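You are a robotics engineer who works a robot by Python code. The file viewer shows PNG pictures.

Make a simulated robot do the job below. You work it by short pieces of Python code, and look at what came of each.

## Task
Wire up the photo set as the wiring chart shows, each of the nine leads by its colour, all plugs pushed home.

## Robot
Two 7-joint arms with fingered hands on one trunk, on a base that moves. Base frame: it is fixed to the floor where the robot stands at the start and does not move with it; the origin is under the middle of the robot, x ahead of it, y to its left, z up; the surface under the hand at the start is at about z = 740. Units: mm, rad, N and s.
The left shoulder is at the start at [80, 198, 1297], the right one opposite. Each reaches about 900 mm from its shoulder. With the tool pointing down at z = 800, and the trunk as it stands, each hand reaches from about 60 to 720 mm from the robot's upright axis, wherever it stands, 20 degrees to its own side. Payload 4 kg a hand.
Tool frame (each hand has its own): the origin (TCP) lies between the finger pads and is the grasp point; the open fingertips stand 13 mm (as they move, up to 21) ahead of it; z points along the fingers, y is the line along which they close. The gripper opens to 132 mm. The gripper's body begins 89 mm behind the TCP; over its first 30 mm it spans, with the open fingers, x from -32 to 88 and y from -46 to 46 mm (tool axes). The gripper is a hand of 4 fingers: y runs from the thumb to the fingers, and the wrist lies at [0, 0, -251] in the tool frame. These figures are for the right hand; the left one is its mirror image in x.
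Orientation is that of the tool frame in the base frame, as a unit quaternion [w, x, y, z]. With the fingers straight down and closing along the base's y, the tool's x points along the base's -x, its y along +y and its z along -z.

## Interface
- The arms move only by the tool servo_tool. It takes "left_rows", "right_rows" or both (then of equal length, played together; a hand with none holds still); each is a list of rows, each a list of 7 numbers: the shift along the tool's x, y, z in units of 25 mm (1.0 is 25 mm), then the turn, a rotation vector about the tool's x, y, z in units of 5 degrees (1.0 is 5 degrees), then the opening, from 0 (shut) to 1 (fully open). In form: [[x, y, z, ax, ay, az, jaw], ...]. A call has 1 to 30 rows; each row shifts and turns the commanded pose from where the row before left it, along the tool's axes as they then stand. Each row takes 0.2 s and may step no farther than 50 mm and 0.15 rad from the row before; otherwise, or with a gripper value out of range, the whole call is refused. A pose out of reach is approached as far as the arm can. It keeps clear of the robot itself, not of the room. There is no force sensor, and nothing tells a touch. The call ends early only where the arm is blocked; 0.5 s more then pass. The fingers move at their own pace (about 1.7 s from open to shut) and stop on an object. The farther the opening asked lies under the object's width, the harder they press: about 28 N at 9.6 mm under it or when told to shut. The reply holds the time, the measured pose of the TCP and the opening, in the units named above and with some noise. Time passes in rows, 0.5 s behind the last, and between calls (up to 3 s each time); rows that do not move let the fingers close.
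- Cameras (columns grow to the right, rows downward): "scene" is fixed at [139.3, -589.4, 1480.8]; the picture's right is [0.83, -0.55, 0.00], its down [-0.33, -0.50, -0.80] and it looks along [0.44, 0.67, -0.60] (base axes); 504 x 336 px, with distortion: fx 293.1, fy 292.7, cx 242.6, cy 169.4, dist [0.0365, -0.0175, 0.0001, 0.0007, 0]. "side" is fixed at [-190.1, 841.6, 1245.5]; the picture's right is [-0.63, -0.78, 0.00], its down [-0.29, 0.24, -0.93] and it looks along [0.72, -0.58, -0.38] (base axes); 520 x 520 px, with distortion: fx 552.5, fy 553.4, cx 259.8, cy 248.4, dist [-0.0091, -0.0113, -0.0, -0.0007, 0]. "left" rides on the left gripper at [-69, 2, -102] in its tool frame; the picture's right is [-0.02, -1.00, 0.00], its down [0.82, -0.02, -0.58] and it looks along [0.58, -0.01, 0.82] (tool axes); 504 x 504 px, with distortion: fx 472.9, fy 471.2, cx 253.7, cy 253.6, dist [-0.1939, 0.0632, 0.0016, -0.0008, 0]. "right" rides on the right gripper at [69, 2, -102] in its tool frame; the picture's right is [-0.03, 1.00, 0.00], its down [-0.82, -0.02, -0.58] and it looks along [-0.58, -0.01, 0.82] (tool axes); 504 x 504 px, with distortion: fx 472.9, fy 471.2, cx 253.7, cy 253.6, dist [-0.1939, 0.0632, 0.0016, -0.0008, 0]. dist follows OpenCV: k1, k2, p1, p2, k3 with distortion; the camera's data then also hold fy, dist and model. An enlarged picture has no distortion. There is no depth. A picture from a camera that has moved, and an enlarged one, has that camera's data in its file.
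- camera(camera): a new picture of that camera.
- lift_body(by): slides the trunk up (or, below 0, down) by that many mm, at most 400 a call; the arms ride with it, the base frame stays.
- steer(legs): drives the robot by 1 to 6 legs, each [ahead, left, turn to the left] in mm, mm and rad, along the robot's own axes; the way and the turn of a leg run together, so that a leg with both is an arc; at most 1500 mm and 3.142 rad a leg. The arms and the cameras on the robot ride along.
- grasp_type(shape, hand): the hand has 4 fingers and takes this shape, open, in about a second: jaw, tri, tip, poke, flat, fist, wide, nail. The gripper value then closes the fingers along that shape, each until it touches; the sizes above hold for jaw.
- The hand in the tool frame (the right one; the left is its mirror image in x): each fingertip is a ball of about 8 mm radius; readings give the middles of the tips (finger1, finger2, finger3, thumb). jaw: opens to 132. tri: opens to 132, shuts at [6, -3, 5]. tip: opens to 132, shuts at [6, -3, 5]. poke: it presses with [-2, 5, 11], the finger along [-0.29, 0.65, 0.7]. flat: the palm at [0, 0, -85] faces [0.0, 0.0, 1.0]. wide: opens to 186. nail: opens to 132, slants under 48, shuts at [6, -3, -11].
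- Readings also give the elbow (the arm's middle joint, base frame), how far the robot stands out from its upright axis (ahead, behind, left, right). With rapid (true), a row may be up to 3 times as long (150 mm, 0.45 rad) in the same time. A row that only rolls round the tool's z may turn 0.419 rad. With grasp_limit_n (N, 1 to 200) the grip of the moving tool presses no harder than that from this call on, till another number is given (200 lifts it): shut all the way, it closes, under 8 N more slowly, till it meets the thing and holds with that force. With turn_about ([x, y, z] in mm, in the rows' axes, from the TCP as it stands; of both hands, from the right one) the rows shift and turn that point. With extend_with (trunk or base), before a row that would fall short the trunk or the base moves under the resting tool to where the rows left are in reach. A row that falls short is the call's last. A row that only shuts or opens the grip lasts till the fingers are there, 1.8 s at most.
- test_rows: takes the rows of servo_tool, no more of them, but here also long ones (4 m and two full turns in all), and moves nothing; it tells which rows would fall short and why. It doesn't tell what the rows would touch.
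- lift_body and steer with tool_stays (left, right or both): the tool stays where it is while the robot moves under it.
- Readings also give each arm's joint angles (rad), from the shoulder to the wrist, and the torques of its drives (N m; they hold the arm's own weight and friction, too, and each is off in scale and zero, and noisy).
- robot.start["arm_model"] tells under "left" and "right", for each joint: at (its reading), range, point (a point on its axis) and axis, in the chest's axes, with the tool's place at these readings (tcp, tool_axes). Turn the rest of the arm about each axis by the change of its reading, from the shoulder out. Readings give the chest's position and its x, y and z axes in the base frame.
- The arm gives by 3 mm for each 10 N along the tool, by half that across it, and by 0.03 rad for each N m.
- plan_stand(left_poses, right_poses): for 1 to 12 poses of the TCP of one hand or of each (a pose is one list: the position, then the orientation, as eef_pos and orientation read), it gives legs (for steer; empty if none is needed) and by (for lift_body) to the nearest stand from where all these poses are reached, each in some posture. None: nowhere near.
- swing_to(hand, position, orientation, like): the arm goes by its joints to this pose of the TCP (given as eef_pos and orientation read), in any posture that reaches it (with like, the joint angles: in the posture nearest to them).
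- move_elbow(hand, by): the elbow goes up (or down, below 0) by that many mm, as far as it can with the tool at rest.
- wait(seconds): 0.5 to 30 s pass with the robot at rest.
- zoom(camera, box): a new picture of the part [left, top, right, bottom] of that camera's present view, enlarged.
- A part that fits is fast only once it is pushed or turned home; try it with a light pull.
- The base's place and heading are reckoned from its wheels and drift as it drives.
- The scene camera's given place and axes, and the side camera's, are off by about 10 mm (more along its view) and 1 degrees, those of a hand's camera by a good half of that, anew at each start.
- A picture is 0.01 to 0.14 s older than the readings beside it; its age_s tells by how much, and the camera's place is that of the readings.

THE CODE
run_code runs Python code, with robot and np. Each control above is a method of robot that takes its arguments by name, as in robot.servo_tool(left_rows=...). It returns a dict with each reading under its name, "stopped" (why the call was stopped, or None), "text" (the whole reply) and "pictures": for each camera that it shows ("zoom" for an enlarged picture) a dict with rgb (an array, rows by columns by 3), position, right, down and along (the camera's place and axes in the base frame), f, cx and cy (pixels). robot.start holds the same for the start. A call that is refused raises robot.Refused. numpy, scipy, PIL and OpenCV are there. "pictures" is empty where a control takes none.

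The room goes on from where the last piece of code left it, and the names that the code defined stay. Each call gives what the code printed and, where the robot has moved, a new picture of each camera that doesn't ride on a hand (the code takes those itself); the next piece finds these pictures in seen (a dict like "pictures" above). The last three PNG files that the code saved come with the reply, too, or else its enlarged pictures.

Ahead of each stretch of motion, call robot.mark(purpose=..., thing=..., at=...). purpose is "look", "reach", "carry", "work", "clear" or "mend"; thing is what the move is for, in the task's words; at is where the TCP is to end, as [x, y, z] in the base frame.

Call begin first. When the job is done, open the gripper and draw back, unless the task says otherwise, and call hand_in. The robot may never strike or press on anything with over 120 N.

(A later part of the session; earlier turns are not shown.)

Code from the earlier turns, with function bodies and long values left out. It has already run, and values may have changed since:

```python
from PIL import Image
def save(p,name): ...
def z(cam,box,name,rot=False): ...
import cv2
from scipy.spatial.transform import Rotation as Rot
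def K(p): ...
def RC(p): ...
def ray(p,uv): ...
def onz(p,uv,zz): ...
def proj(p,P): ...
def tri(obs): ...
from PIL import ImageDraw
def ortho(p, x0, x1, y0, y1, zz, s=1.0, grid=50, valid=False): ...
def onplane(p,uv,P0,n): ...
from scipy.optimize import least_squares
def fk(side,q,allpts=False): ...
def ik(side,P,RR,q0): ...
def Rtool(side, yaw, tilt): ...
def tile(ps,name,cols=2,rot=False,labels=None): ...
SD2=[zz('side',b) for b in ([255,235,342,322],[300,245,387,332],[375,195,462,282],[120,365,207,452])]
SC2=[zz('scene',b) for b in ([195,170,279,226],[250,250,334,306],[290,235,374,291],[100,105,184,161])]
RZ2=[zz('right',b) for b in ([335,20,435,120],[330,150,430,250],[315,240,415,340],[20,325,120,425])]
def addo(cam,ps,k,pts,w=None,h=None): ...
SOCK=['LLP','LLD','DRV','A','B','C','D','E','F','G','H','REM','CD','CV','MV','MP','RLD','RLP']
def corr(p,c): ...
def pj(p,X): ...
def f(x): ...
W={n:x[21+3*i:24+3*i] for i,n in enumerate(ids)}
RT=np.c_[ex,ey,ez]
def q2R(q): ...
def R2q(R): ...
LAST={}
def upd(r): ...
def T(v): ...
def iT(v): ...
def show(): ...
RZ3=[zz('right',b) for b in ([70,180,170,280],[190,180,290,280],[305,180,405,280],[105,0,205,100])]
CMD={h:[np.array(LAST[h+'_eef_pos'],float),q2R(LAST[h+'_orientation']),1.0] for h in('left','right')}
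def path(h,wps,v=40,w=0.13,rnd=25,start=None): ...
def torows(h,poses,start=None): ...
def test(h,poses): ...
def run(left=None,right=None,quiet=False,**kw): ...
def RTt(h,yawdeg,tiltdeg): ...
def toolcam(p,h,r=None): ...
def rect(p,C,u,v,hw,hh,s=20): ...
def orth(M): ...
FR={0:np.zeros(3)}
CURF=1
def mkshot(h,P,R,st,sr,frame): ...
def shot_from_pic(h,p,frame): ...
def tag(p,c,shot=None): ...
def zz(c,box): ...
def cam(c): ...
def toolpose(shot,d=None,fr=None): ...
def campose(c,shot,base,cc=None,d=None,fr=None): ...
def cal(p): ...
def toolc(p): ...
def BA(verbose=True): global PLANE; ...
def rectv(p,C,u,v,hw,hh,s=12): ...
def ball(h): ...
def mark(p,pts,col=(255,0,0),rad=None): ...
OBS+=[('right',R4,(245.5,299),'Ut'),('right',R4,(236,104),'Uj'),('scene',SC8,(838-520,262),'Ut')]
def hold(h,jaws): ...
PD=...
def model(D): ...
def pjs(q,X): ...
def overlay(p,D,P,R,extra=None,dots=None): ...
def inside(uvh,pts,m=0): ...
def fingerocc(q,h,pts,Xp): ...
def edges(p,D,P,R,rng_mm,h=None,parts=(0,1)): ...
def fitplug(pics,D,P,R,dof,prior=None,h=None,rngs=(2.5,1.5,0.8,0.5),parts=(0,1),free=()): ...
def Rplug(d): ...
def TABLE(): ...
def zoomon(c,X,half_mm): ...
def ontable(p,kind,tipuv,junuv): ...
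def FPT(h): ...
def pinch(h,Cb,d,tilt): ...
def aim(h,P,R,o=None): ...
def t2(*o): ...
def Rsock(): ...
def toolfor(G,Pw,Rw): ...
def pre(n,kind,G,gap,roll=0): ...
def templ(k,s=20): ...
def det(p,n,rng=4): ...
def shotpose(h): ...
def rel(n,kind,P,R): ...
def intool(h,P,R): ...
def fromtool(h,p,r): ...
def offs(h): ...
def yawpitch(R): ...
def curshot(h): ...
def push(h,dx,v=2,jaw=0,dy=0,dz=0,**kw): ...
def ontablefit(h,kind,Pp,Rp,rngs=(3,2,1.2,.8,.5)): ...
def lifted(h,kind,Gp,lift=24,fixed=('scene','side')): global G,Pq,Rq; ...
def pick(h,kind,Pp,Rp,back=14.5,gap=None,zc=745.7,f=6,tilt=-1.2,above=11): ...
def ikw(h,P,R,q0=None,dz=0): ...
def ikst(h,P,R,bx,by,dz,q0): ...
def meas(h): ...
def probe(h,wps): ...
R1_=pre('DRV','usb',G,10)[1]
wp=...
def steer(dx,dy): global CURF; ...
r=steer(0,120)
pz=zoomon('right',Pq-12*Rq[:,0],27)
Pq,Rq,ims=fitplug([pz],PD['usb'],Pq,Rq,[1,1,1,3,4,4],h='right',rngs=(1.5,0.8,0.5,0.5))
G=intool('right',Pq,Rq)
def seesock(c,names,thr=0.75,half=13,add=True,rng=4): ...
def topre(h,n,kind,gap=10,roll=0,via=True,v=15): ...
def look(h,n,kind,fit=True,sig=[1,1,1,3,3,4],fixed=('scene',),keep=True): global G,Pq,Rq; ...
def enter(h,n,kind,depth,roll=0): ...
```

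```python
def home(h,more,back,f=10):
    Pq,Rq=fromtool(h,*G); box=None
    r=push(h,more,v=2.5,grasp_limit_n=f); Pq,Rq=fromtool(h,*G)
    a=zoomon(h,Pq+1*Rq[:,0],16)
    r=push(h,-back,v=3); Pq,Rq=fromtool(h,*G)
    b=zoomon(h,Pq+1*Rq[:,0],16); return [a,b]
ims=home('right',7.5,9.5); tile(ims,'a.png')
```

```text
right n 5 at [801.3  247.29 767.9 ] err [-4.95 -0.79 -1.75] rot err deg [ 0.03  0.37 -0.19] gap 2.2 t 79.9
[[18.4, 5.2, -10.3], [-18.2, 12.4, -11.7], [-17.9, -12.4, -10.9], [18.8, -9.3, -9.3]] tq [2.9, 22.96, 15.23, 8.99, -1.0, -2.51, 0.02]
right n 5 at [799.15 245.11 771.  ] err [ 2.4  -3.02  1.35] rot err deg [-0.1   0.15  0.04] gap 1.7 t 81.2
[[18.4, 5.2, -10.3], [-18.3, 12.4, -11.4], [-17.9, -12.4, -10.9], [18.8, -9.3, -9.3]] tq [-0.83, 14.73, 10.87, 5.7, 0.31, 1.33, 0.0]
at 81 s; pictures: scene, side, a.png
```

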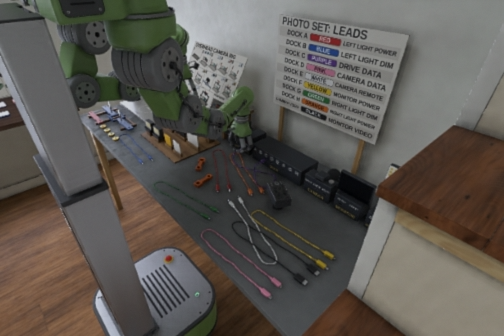

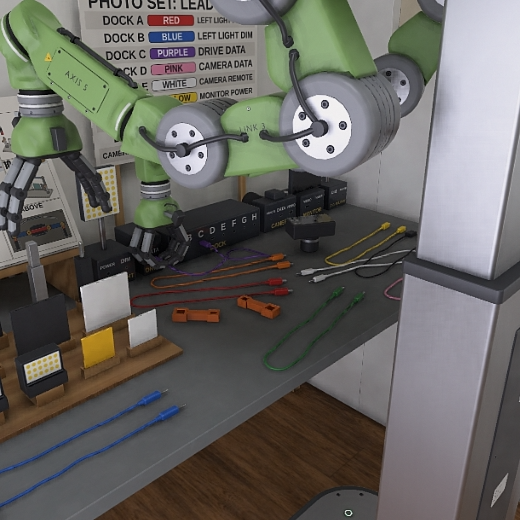

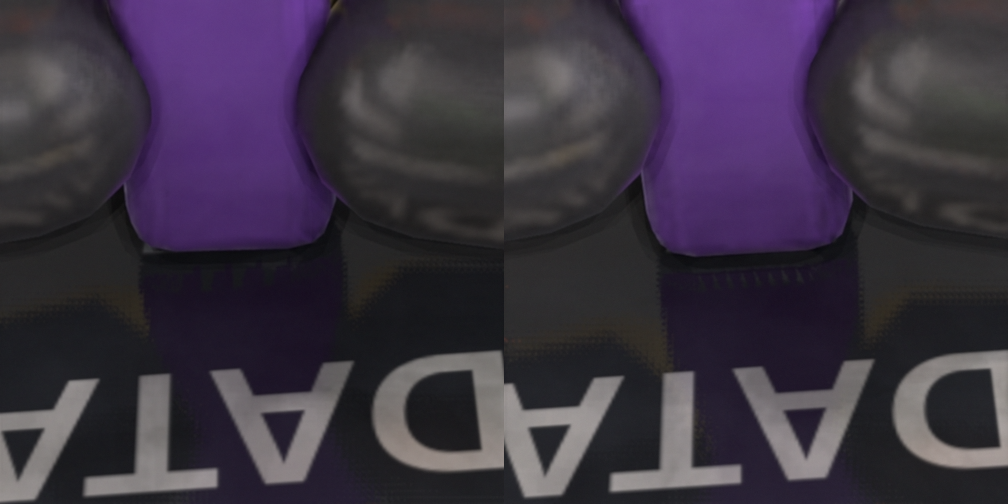

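```python
def release(h,gap=24,relax=2,up=55,back=20,dy=0):
    P,R,_=CMD[h]; P=P+Rsock()@[relax,0,0]; g=gap/132; u=-R[:,2]
    robot.mark(purpose='clear',thing='plug that is home',at=(P+u*up+T([-back,dy,0])).tolist())
    return run(**{h:[(P,R,g)]*3+path(h,[(P+u*24+T([-3,0,0]),R,g,12),(P+u*up+T([-back,dy,0]),R,g,25)],start=(P,R,g))})
def top(c,x0,x1,y0,y1,zt=744,s=1.6,n=2):
    """top view in bench axes from enlarged tiles"""
    full=cal(cam(c)); xs=np.arange(x1,x0,-1/s); ys=np.arange(y1,y0,-1/s); X,Y=np.meshgrid(xs,ys,indexing='ij')
    P=np.stack([X,Y,np.full(X.shape,zt)],-1)@RT.T; out=np.zeros(X.shape+(3,),np.uint8)
    uv=proj(full,P[::10,::10].reshape(-1,3)); H_,W_=full['rgb'].shape[:2]; lo=np.clip(uv.min(0)-3,0,[W_,H_]); hi=np.clip(uv.max(0)+3,0,[W_,H_]); st=(hi-lo)/n
    for i in range(n):
        for j in range(n):
            a=lo+st*[i,j]; p=zz(c,[max(a[0]-4,0),max(a[1]-4,0),min(a[0]+st[0]+4,W_),min(a[1]+st[1]+4,H_)]); q=cal(p); U=pjs(q,P.reshape(-1,3)).reshape(X.shape+(2,)).astype(np.float32)
            h_,w_=p['rgb'].shape[:2]; m=(U[...,0]>1)&(U[...,0]<w_-2)&(U[...,1]>1)&(U[...,1]<h_-2)
            out[m]=cv2.remap(np.asarray(p['rgb']).astype(np.uint8),U[...,0],U[...,1],cv2.INTER_AREA)[m]
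    I=Image.fromarray(np.clip(out*1.35,0,255).astype(np.uint8)); D=ImageDraw.Draw(I,'RGBA')
    for x in np.arange(np.ceil(x0/50)*50,x1,50): D.line([(0,(x1-x)*s),(I.width,(x1-x)*s)],fill=(0,255,255,45)); D.text((2,(x1-x)*s),str(int(x)),fill=(0,255,255,255))
    for y in np.arange(np.ceil(y0/50)*50,y1,50): D.line([((y1-y)*s,0),((y1-y)*s,I.height)],fill=(0,255,255,45)); D.text(((y1-y)*s+1,2),str(int(y)),fill=(0,255,255,255))
    return I
r=release('right',up=65,back=30)
top('scene',360,880,-460,420).save('a.png'); top('side',360,880,-460,420).save('b.png')
```

```text
right n 9 at [771.34 246.52 834.8 ] err [-0.3  -0.57  0.23] rot err deg [0.02 0.14 0.04] gap 24.4 t 83.5
at 83 s; pictures: scene, side, a.png, b.png
```

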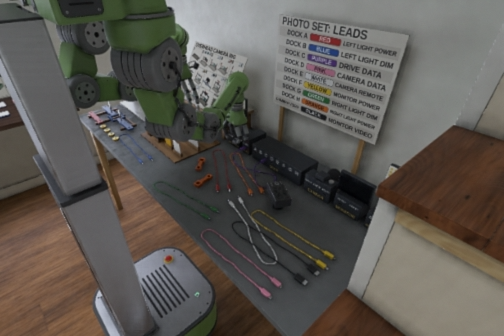

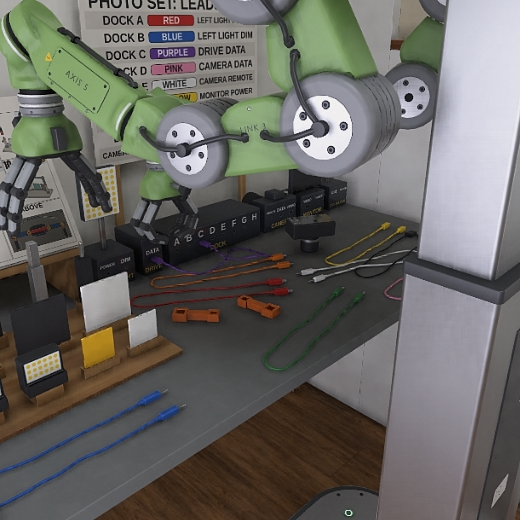

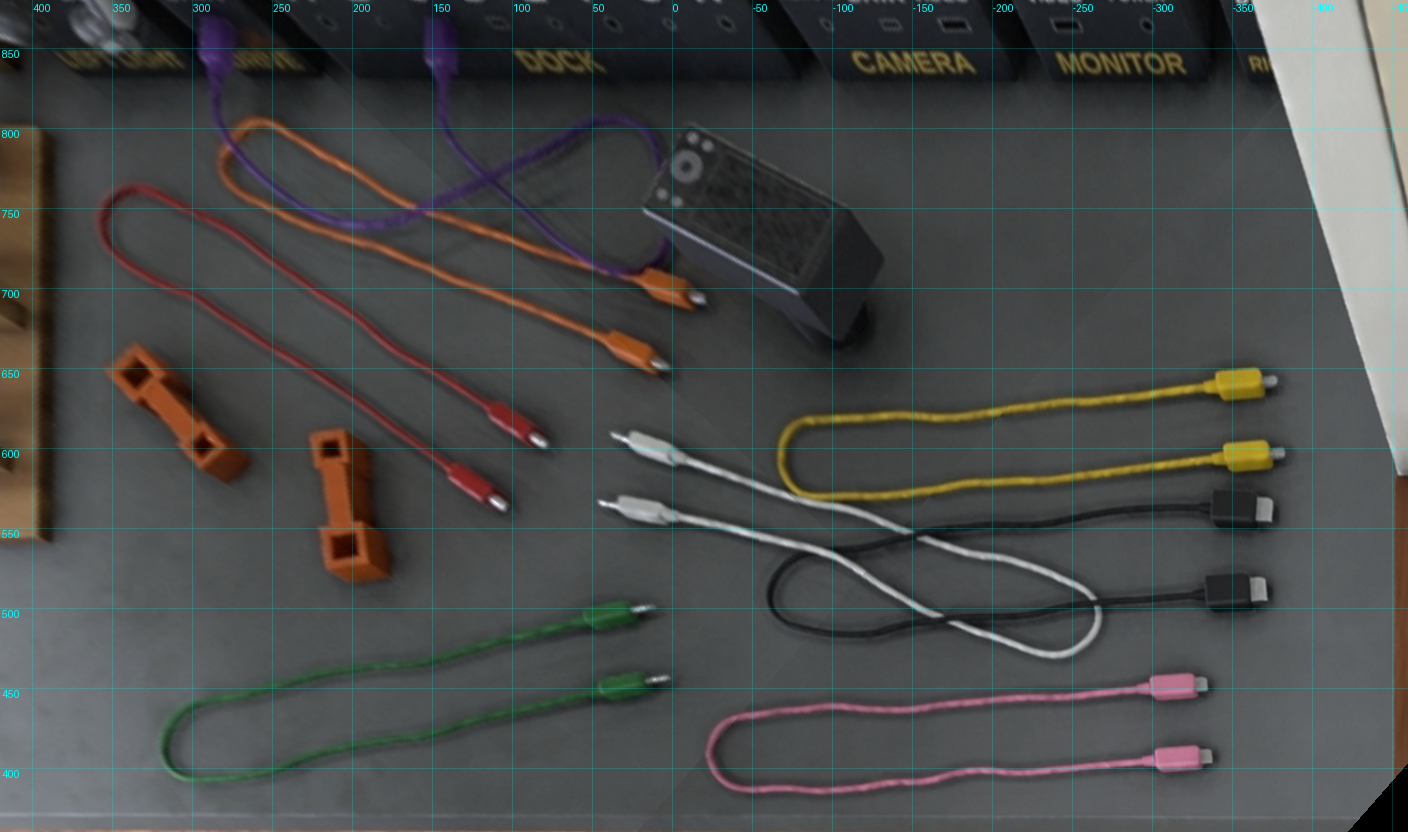

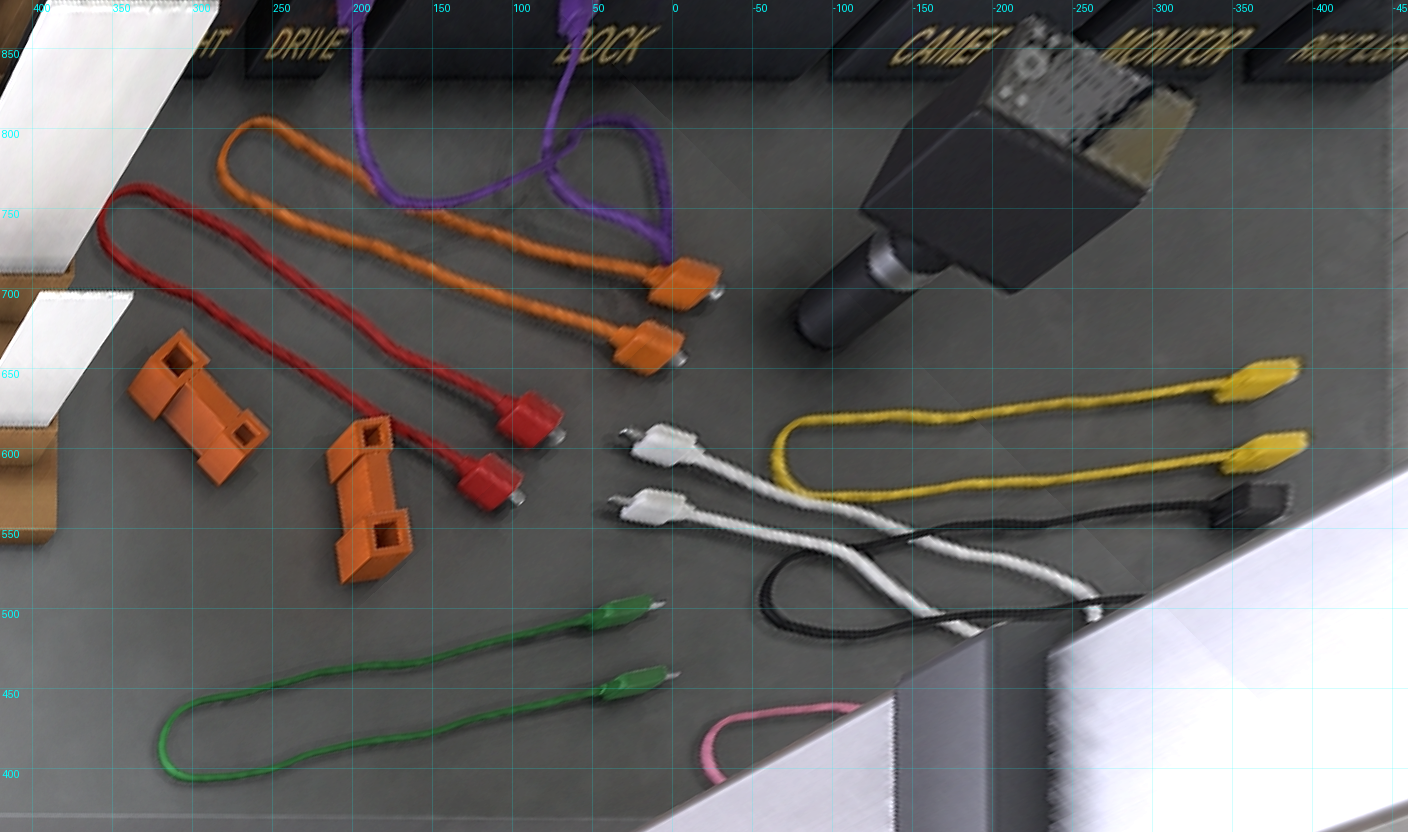

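```python
def guess(kind,tip,jun):
    D=PD[kind]; a=T([*tip,0]); b=T([*jun,0]); R=Rplug(a-b); P=(a+b)/2+R[:,0]*(D['L']+8-D['ml'])/2; P[2]=TABLE()+D['H']/2; return P,R
def px2t(u,v,x1=880,y1=420,s=1.6): return (x1-v/s,y1-u/s)
Pp,Rp=guess('barrel',px2t(667,367),px2t(604,338))
def fixedfit(kind,Pp,Rp,cs=('scene','side')):
    Pp,Rp,ims=fitplug([zoomon(c,Pp-10*Rp[:,0],35) for c in cs],PD[kind],Pp,Rp,[8,8,.01,.01,.01,8],rngs=(5,3,2,1.2,1),parts=(0,)); print('plug',iT(Pp),yawpitch(Rp)); return Pp,Rp,ims
Pp,Rp,ims=fixedfit('barrel',Pp,Rp)
def hoverpose(h,Pp,Rp,up=32,back=14.5):
    Cb=Pp-back*Rp[:,0]; Cb[2]=748+up; return pinch(h,Cb,Rp[:,0],0)
robot.mark(purpose='reach',thing='orange lead, first plug',at=hoverpose('right',Pp,Rp,0)[0].tolist())
r=upd(robot.grasp_type(shape='jaw',hand='right')); CMD['right'][2]=1
P,R=aim('right',*hoverpose('right',Pp,Rp))
wp=[(T([700,120,850]),RTt('right',-70,0),60/132),(P+[0,0,40],R,26/132,30),(P,R,26/132,15)]
ps=path('right',wp); test('right',ps); tile(ims,'a.png')
```

```text
fit d [ 4.02  0.96  0.   -0.    0.    1.76] sd [0.11 0.22 0.01 0.01 0.01 0.83] n [54, 67] medres 0.97
plug [653.86   7.86 747.09] yaw -112.7 nosedown 0.0 roll -0.0
every row is in reach
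right fingertips at the last pose, as now bent (base frame): [[734.0, 106.0, 780.0], [724.0, 72.0, 780.0], [584.0, 113.0, 779.0], [594.0, 149.0, 779.0]]
at 84 s; pictures: scene, side, a.png
```

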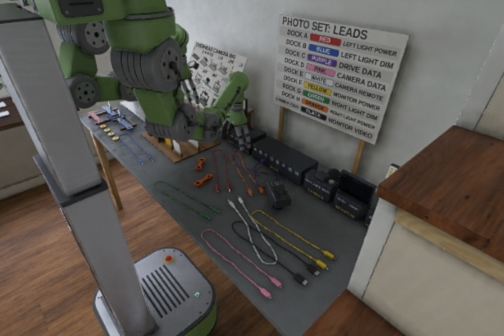

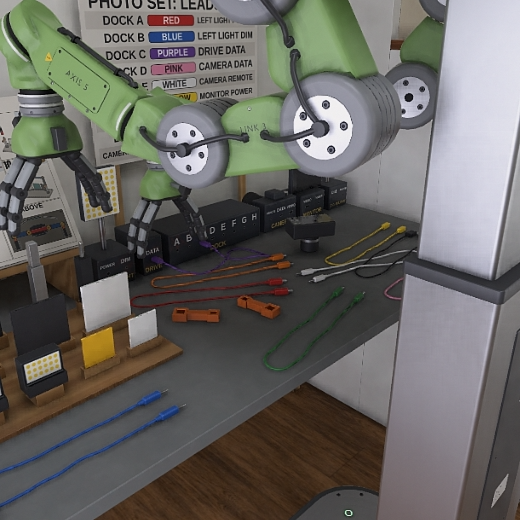

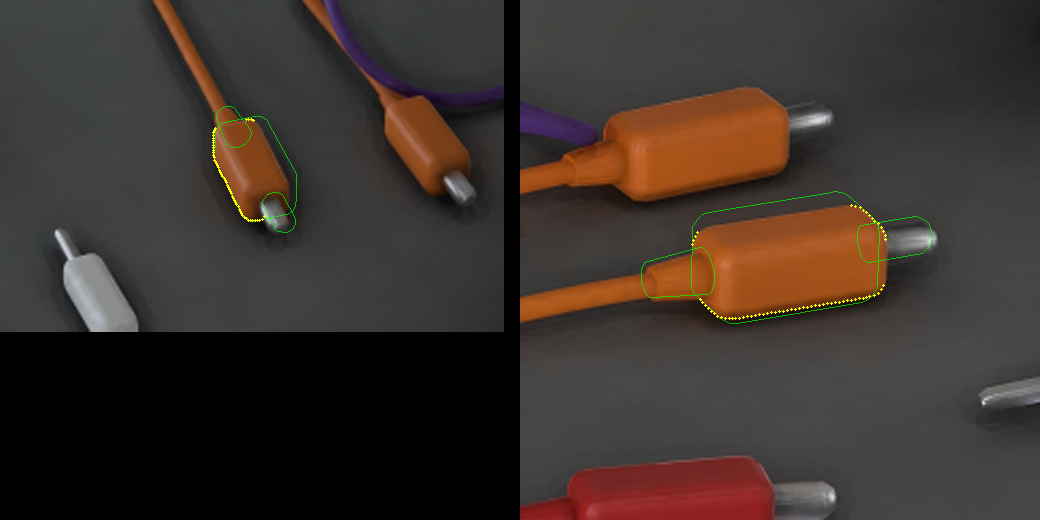

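```python
def fitdims(pics,kind,P,R,its=(3,2,1.2,.8,.6,.5),sq=True):
    D=PD[kind]; offs_=np.zeros((len(pics),3))
    for rg in its:
        E=[edges(p,D,P+o,R,rg) for p,o in zip(pics,offs_)]; arr=[(q,[np.array(c) for c in zip(*e)]) for q,e in E]
        def f(y):
            R2=R@Rot.from_rotvec([0,0,np.radians(y[2])]).as_matrix(); dL,dW,dH,dml,dmw=y[3:8]; dH=dW if sq else dH; P2=P+[y[0],y[1],dH/2]; r=[]
            for k,(q,(X,uv,n,ppm,w)) in enumerate(arr):
                X2=X.copy(); b=X[:,0]<=1e-6; m=~b
                X2[b,0]-=dL*(X[b,0]<-D['L']/2); X2[b,1]+=np.sign(X[b,1])*dW/2; X2[b,2]+=np.sign(X[b,2])*dH/2
                X2[m,0]*=1+dml/D['ml']; X2[m,1:]*=1+dmw/D['mw']
                e=((pjs(q,P2+offs_[k]+y[8+3*k:11+3*k]+X2@R2.T)-uv)*n).sum(1)/np.maximum(0.2*ppm,1.5)*w; r.append(np.sign(e)*np.sqrt(np.log1p(e**2)))
            return np.r_[np.concatenate(r),y[:8]/5,(offs_.ravel()+y[8:])/1.0]
        y=least_squares(f,np.zeros(8+3*len(pics))).x; dH=y[4] if sq else y[5]
        R=R@Rot.from_rotvec([0,0,np.radians(y[2])]).as_matrix(); P=P+[y[0],y[1],dH/2]; offs_+=y[8:].reshape(-1,3)
        D['mh']*=1+y[7]/D['mw']; D['L']+=y[3]; D['Wd']+=y[4]; D['H']+=dH; D['ml']+=y[6]; D['mw']+=y[7]
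    print(kind,{k:(round(float(v),2)) for k,v in D.items()},iT(P),yawpitch(R)); return [overlay(p,D,P+o,R,dots=[e_[1] for e_ in e]) for p,o,(q,e) in zip(pics,offs_,E)]
PD['barrel'].update(Wd=12.,H=12.,r=2.5,L=27.); PD['jack'].update(Wd=10.,H=10.,L=27.)
a=onz(cal(RZ3[3]),(606-504,689-504),746); b=onz(cal(RZ3[3]),(902-504,779-504),746); R_=Rplug(a-b)
ims=fitdims([RZ3[3],RZ2[2],SD2[0]],'barrel',a-10*R_[:,0],R_)
a=onz(cal(RZ2[0]),(137,446),745); b=onz(cal(RZ2[0]),(440,346),745); R_=Rplug(a-b)
ims+=fitdims([RZ2[0],SD2[1],SC2[0]],'jack',a-14*R_[:,0],R_)
tile(ims,'a.png',cols=3)
```

```text
barrel {'L': 27.55, 'Wd': 11.73, 'H': 11.73, 'r': 2.5, 'ml': 8.85, 'mw': 5.41, 'mh': 5.41, 'round': 1.0} [693.39 -15.22 745.86] yaw -107.5 nosedown 0.0 roll 0.0
jack {'L': 27.51, 'Wd': 9.7, 'H': 9.7, 'r': 2.5, 'ml': 13.58, 'mw': 3.4, 'mh': 3.4, 'round': 1.0} [497.56  23.17 744.85] yaw -78.0 nosedown 0.0 roll 0.0
at 84 s; pictures: a.png
```

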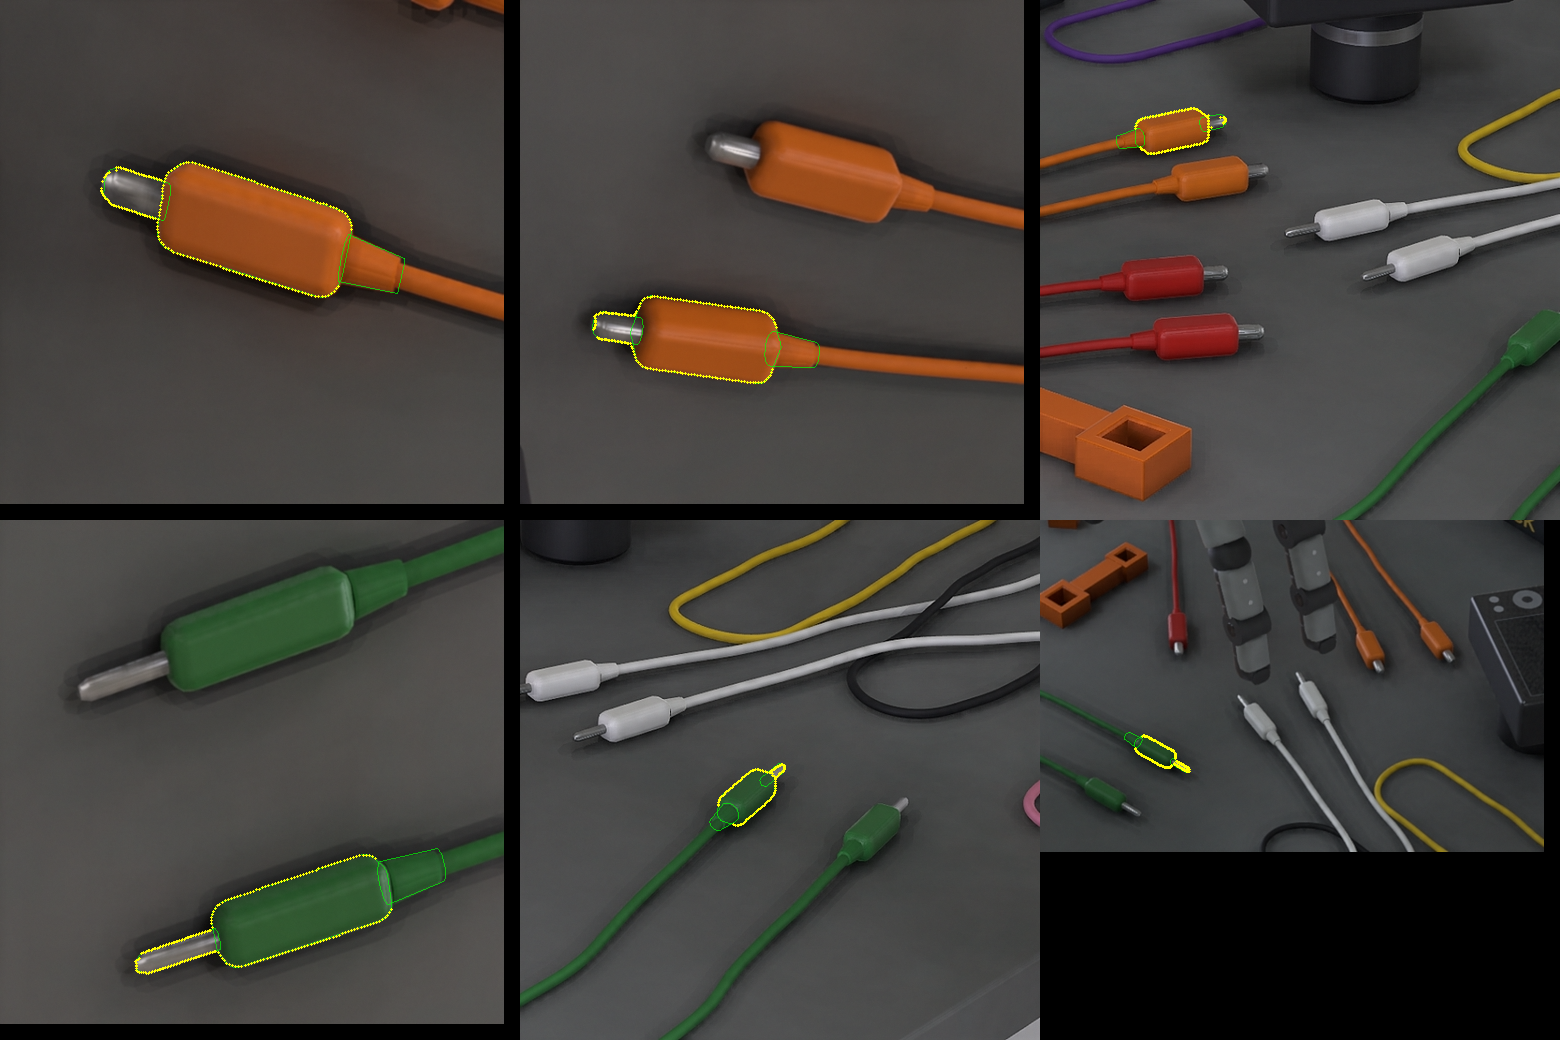

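```python
for k in('barrel','jack'): PD[k]['round']=True
Pp[2]=TABLE()+PD['barrel']['H']/2
r=run(right=ps,grasp_limit_n=6); print(r['right_fingertips'],r['right_joint angles'])
Pp,Rp,ims=ontablefit('right','barrel',Pp,Rp,rngs=(5,3,2,1.2,.8,.5)); tile(ims+[cam('right')],'a.png')
```

```text
right n 19 at [666.78  39.61 786.4 ] err [ 0.07 -1.15  2.33] rot err deg [-0.4   0.16  0.12] gap 26.7 t 89.2
[[18.1, 20.9, 4.5], [-18.4, 21.1, 5.2], [-17.6, -21.0, 6.1], [18.4, -22.4, 5.5]] [-0.093, -0.168, 0.309, 1.759, 2.199, 2.436, 2.697]
fit d [ 1.24 -2.42  0.   -0.   -0.   -1.23] sd [0.09 0.06 0.01 0.01 0.01 0.24] n [149] medres 0.8
plug [651.15   7.65 745.96] yaw -113.9 nosedown 0.0 roll -0.0
at 89 s; pictures: scene, side, a.png
```

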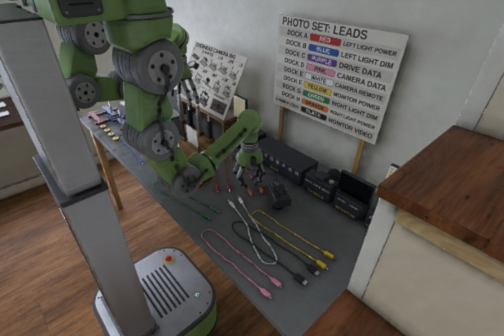

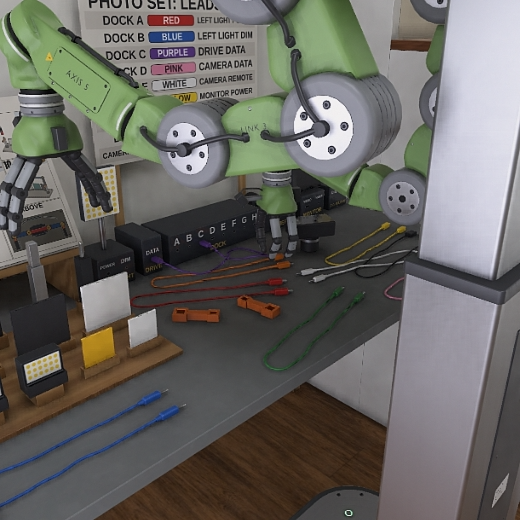

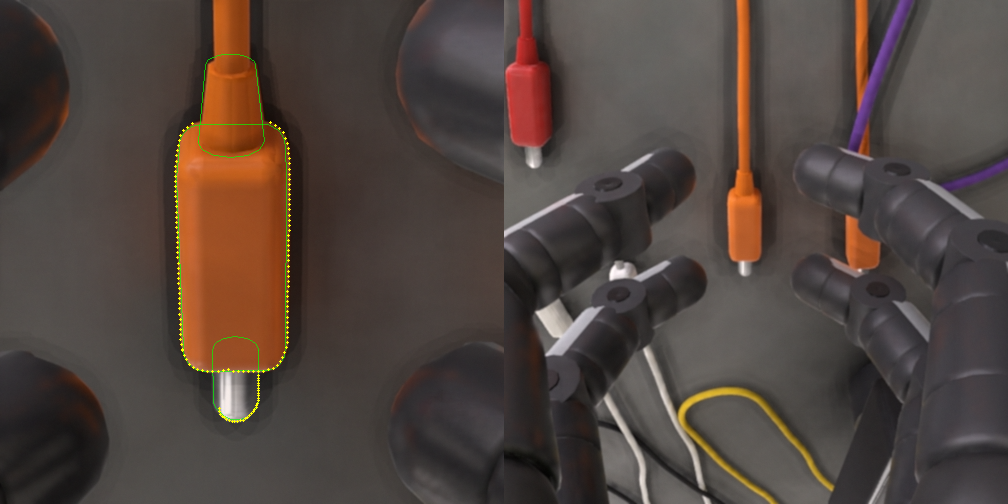

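```python
PD['barrel'].update(L=28.,Wd=12.,H=12.,r=3.,ml=9.,mw=5.5,mh=5.5); PD['jack'].update(L=28.,Wd=10.,H=10.,r=2.6,ml=14.,mw=3.5,mh=3.5)
Pp[2]=TABLE()+6; Pp,Rp,ims=ontablefit('right','barrel',Pp,Rp); print(LAST['right_elbow'])
def pick(h,kind,Pp,Rp,back=14.5,gap=None,zc=None,f=6,tilt=-1.2,above=11):
    D=PD[kind]; gap=(gap or D['Wd']+12)/132; nail=LAST[h+'_shape']=='nail'; zt=747.5 if nail else 749.2; zc=zc or zt-2
    Cb=Pp-back*Rp[:,0]; Cb[2]=zc
    Pw,Rw=pinch(h,Cb,Rp[:,0],tilt); P,R=aim(h,Pw,Rw); P[2]=Pw[2]
    r=run(**{h:path(h,[(P+[0,0,above],R,gap,12),(P,R,gap,6)])},grasp_limit_n=f); print(r[h+'_fingertips'],r[h+'_joint torques'])
    a=zoomon(h,Pp-12*Rp[:,0],27)
    r=run(**{h:hold(h,[0,0,0,0])}); print(r[h+'_fingertips'],r[h+'_joint torques'])
    b=zoomon(h,Pp-12*Rp[:,0],27)
    Pw=Pw+[0,0,zt-zc]
    return (Rw.T@(Pp-Pw),Rw.T@Rp),[a,b]
Gp,ims=pick('right','barrel',Pp,Rp,back=15.5); tile(ims,'b.png')
robot.mark(purpose='carry',thing='orange lead, first plug, to dock H',at=T([780,-61,782]).tolist())
lifted('right','barrel',Gp)
```

```text
fit d [-0.02 -0.03  0.   -0.    0.   -0.29] sd [0.08 0.05 0.01 0.01 0.01 0.19] n [156] medres 0.4
plug [651.13   7.68 746.09] yaw -114.2 nosedown 0.0 roll -0.0
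[360.2, 52.2, 976.3]
right n 6 at [664.01  38.2  755.2 ] err [-0.88 -3.1   2.92] rot err deg [-0.34  0.26  0.24] gap 23.9 t 90.6
[[18.2, 20.4, 4.7], [-18.1, 19.7, 4.6], [-17.5, -19.7, 4.9], [18.0, -19.9, 5.7]] [0.42, 6.55, 7.85, 6.24, -0.17, -0.02, -0.07]
right n 4 at [663.89  38.01 755.3 ] err [-1.01 -3.29  3.02] rot err deg [-0.38  0.1   0.24] gap 0.0 t 92.3
[[18.3, 7.6, 6.4], [-18.0, 13.4, 5.3], [-18.0, -11.0, 5.0], [17.7, -2.7, 6.6]] [0.08, 6.14, 6.63, 5.57, 0.09, 0.15, 0.01]
right n 5 at [664.7   39.03 778.3 ] err [-0.19 -2.27  2.02] rot err deg [-0.44  0.2   0.17] gap 0.0 t 93.8
[[18.3, 7.6, 6.4], [-18.0, 13.4, 5.3], [-17.1, -10.2, 4.9], [17.7, -2.7, 6.6]]
fit d [-1.98  0.12  0.08  0.12  0.08 -3.34] sd [0.43 0.06 0.48 1.19 0.74 0.19] n [107] medres 0.18
in tool [-31.58   0.12   7.45] expected [-33.56  -0.     7.48] turn [ 0.12  0.08 -3.34]
at 95 s; pictures: scene, side, b.png, a.png
```

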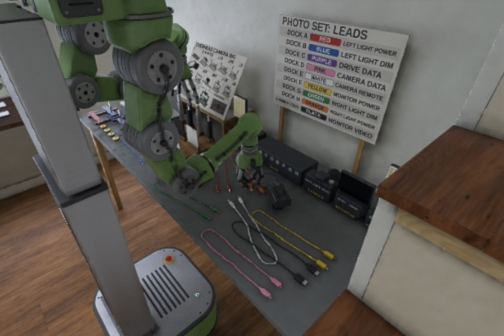

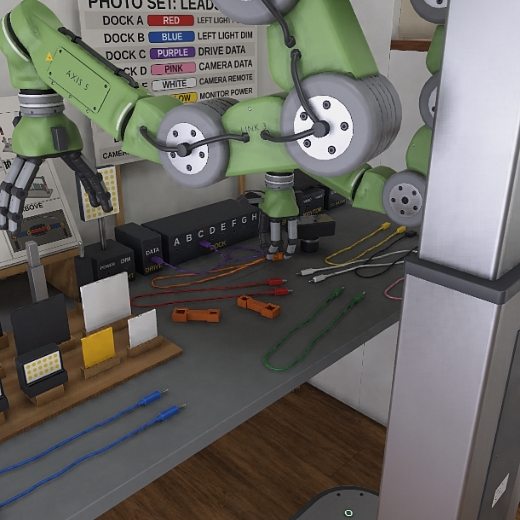

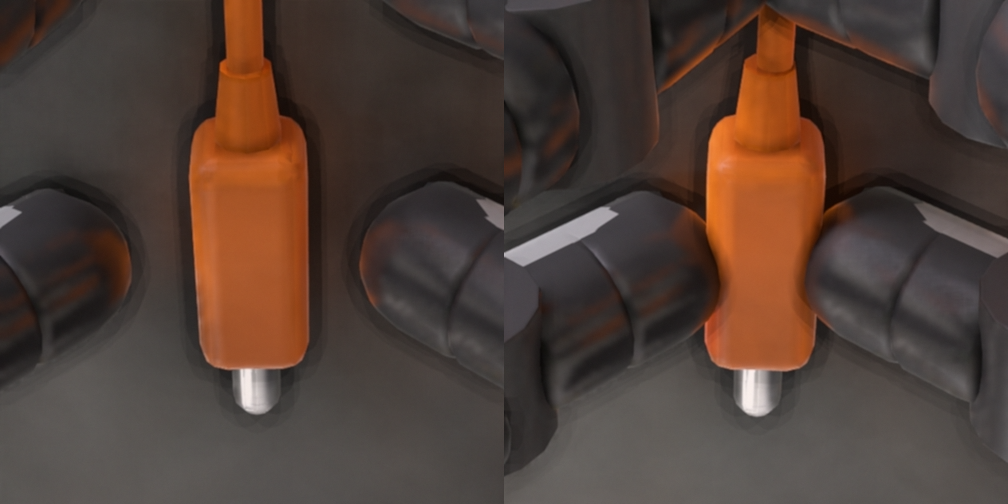

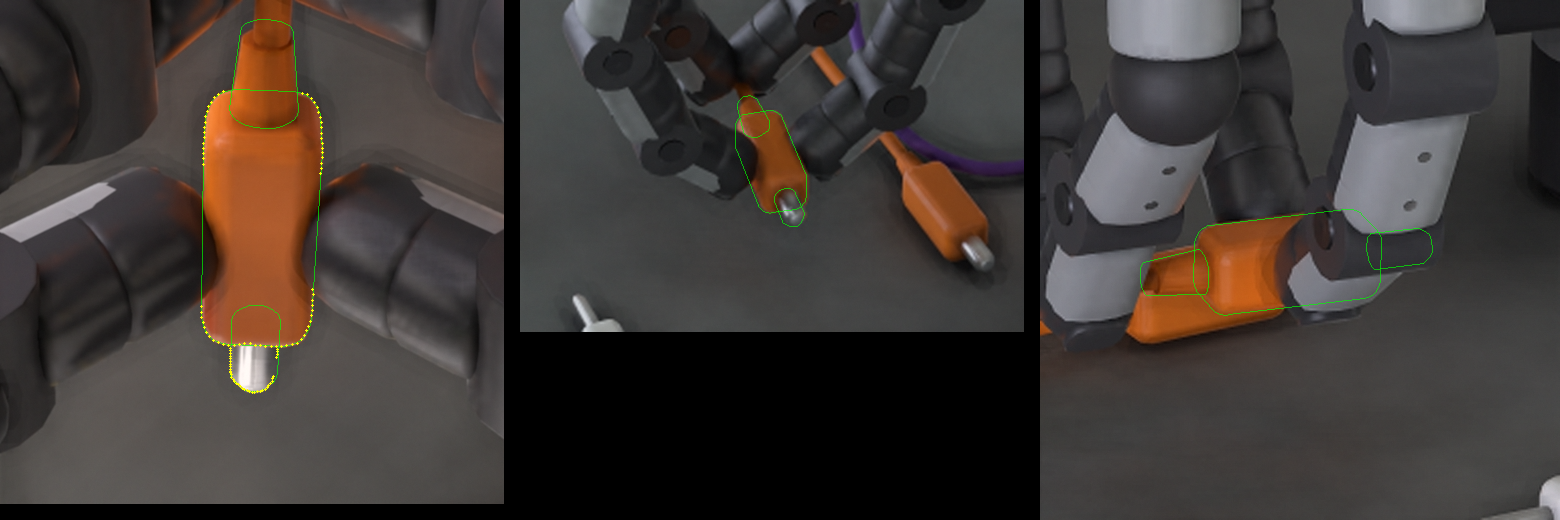

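```python
def refit(h,kind,sig=[1.5,1.5,1,3,4,4]):
    global G,Pq,Rq
    Pq,Rq=fromtool(h,*G); pz=zoomon(h,Pq-12*Rq[:,0],27)
    Pq,Rq,ims=fitplug([pz],PD[kind],Pq,Rq,sig,h=h,rngs=(2,1.2,0.8,0.5,0.5)); G=intool(h,Pq,Rq); print('in tool',G[0]); return ims
g0=G[0].copy(); refit('right','barrel'); assert np.linalg.norm(G[0]-g0)<1.5
P1,R1_=aim('right',*pre('H','barrel',G,9))
wp=[(T([690,50,812]),RTt('right',-90,0),0,25),(T([768,25,812]),RTt('right',-10,0),0,25),(P1+T([-3,5,18]),R1_,0,25),(P1,R1_,0,12)]
r=run(right=path('right',wp,w=0.14)); print(r['right_fingertips'])
look('right','H','barrel',fixed=('side',))
```

```text
fit d [-0.18  0.02  0.17  0.07  0.32  0.05] sd [0.42 0.06 0.48 1.21 0.73 0.2 ] n [103] medres 0.1
in tool [-31.4    0.15   7.29]
right n 20 at [782.91 -59.92 784.9 ] err [ 2.05 -2.37  2.3 ] rot err deg [-0.41 -0.25  0.14] gap 0.0 t 102.5
[[18.3, 7.6, 6.4], [-18.0, 13.4, 5.3], [-17.1, -10.2, 4.9], [17.7, -2.7, 6.6]]
right sockets score(dy,dz): F:- G:- H:0.89(-0.6,1.9) REM:-
fit d [-0.12  0.18  0.15  0.01  0.11  0.13] sd [0.42 0.06 0.45 1.22 0.86 0.2 ] n [105] medres 0.1
tip rel H [-8.38  0.37  0.19] face rel [-17.38   0.37   0.14] yaw 0.0 nosedown -0.3 roll 0.0
in tool [-31.29   0.33   7.14] was [-31.4    0.15   7.29]
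at 103 s; pictures: scene, side, a.png
```

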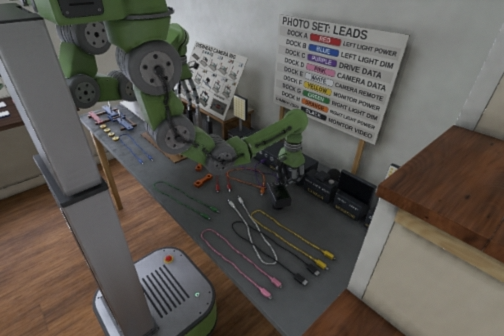

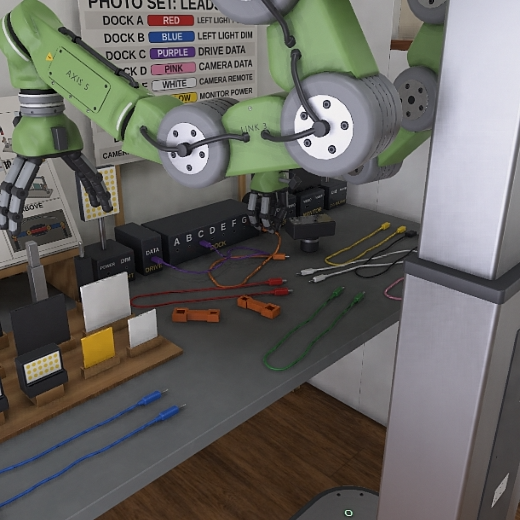

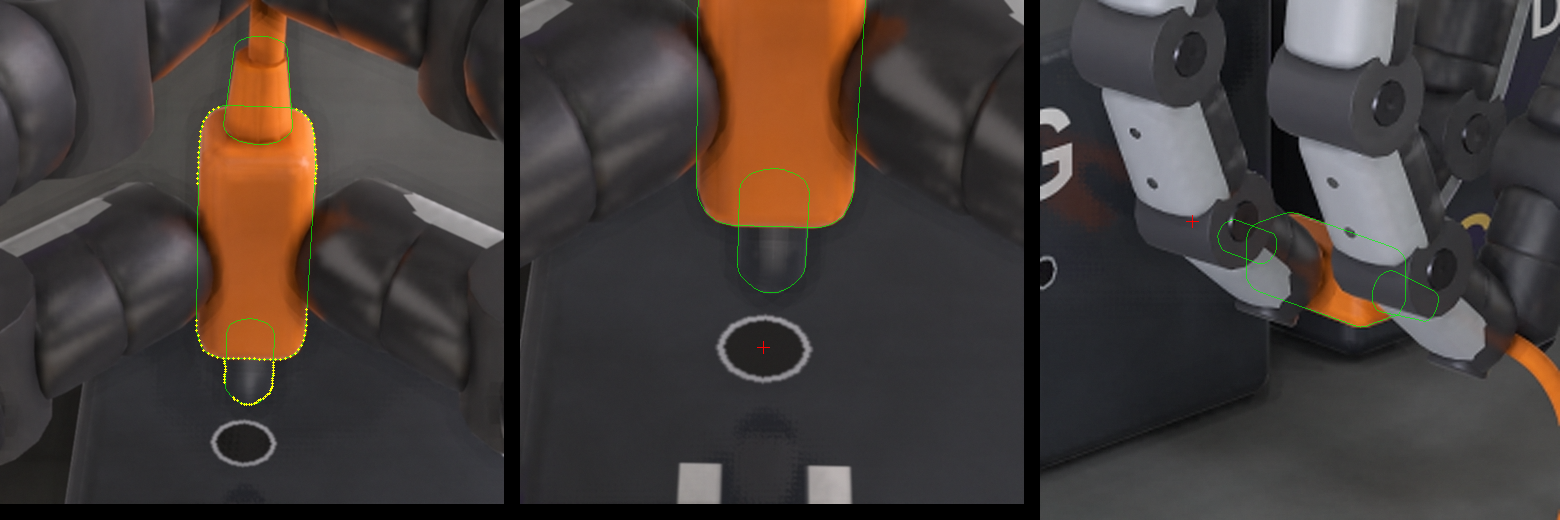

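```python
tile(enter('right','H','barrel',8),'a.png')
```

```text
right n 8 at [795.84 -60.32 783.6 ] err [-1.44 -2.34  0.96] rot err deg [-0.    0.22  0.03] gap 0.0 t 104.4
tq [-0.6, 16.97, 13.31, 8.23, 0.19, -1.09, 0.03]
tip rel H [ 4.94 -0.34 -1.16] face rel [-4.06 -0.32 -1.08] yaw -0.1 nosedown 0.5 roll 0.4
at 104 s; pictures: scene, side, a.png
```

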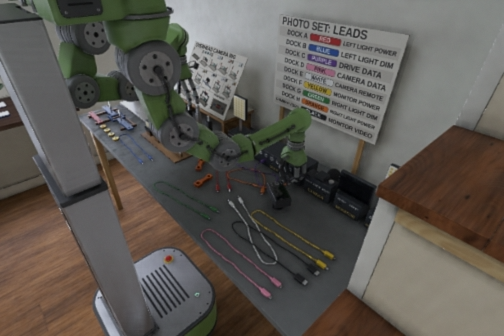

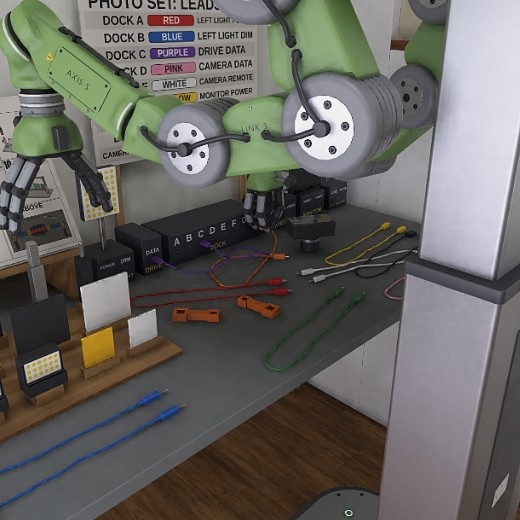

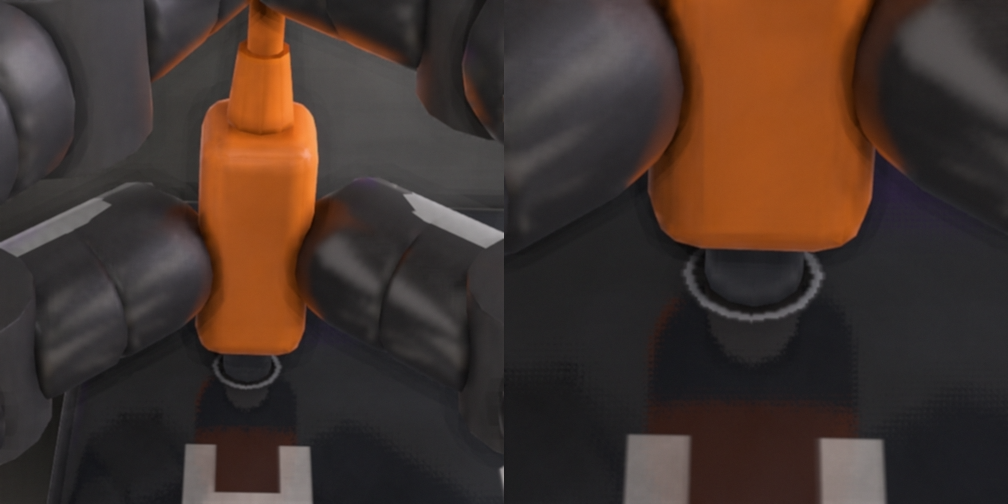

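```python
ims=home('right',7.5,8.0,f=8); tile(ims,'a.png')
```

```text
right n 5 at [801.05 -59.58 783.6 ] err [-3.72 -1.57  0.96] rot err deg [-0.23  0.34  0.04] gap 0.0 t 105.9
[[18.3, 7.6, 6.4], [-18.3, 11.6, 4.1], [-17.8, -9.2, 3.1], [19.3, -2.7, 6.4]] tq [-0.84, 19.15, 13.97, 8.07, 0.6, -1.26, 0.03]
right n 5 at [799.3  -59.99 784.7 ] err [ 2.52 -2.01  2.06] rot err deg [-0.35 -0.12  0.04] gap 0.0 t 107.0
[[18.3, 7.6, 6.4], [-18.3, 11.6, 4.1], [-17.8, -9.2, 3.1], [19.3, -2.7, 6.4]] tq [0.38, 12.09, 10.69, 6.32, -0.18, 0.91, -0.03]
at 107 s; pictures: scene, side, a.png
```

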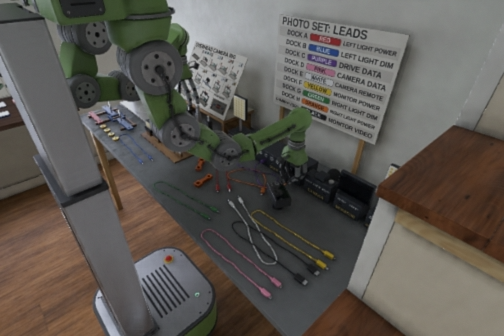

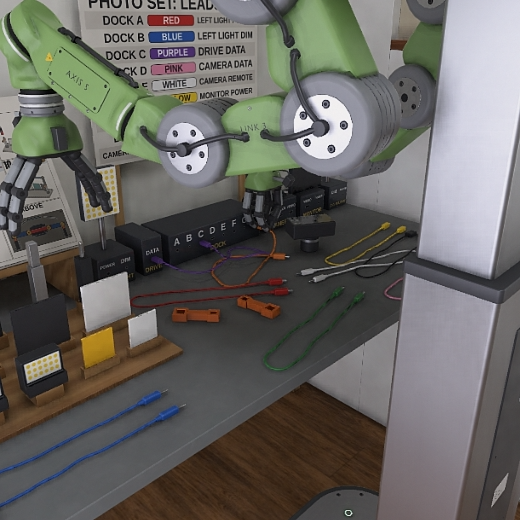

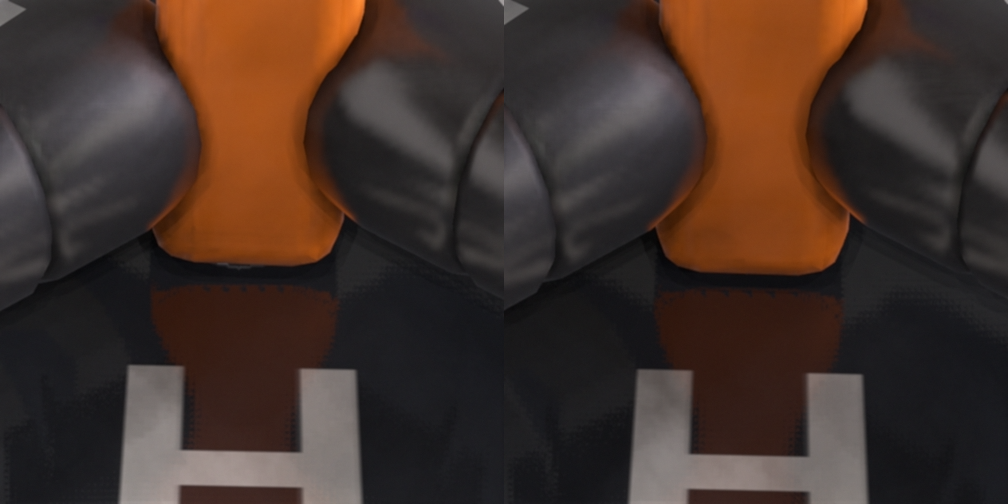

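```python
r=release('right',gap=24,relax=0.5,up=60,back=10,dy=25)
def seated(n,kind,cs=('side','scene')):
    return [overlay(zoomon(c,W[n]-14*Rsock()[:,0],28),PD[kind],W[n],Rsock()) for c in cs]
tile(seated('H','barrel')+seated('DRV','usb'),'a.png')
I1=top('scene',580,860,-120,330,s=2); I2=top('side',580,860,-120,330,s=2); tile([np.array(I1),np.array(I2)],'b.png',cols=1)
```

```text
right n 9 at [788.97 -35.63 844.4 ] err [ 0.72 -2.5   1.77] rot err deg [-0.35 -0.12  0.04] gap 25.1 t 109.8
at 110 s; pictures: scene, side, a.png, b.png
```

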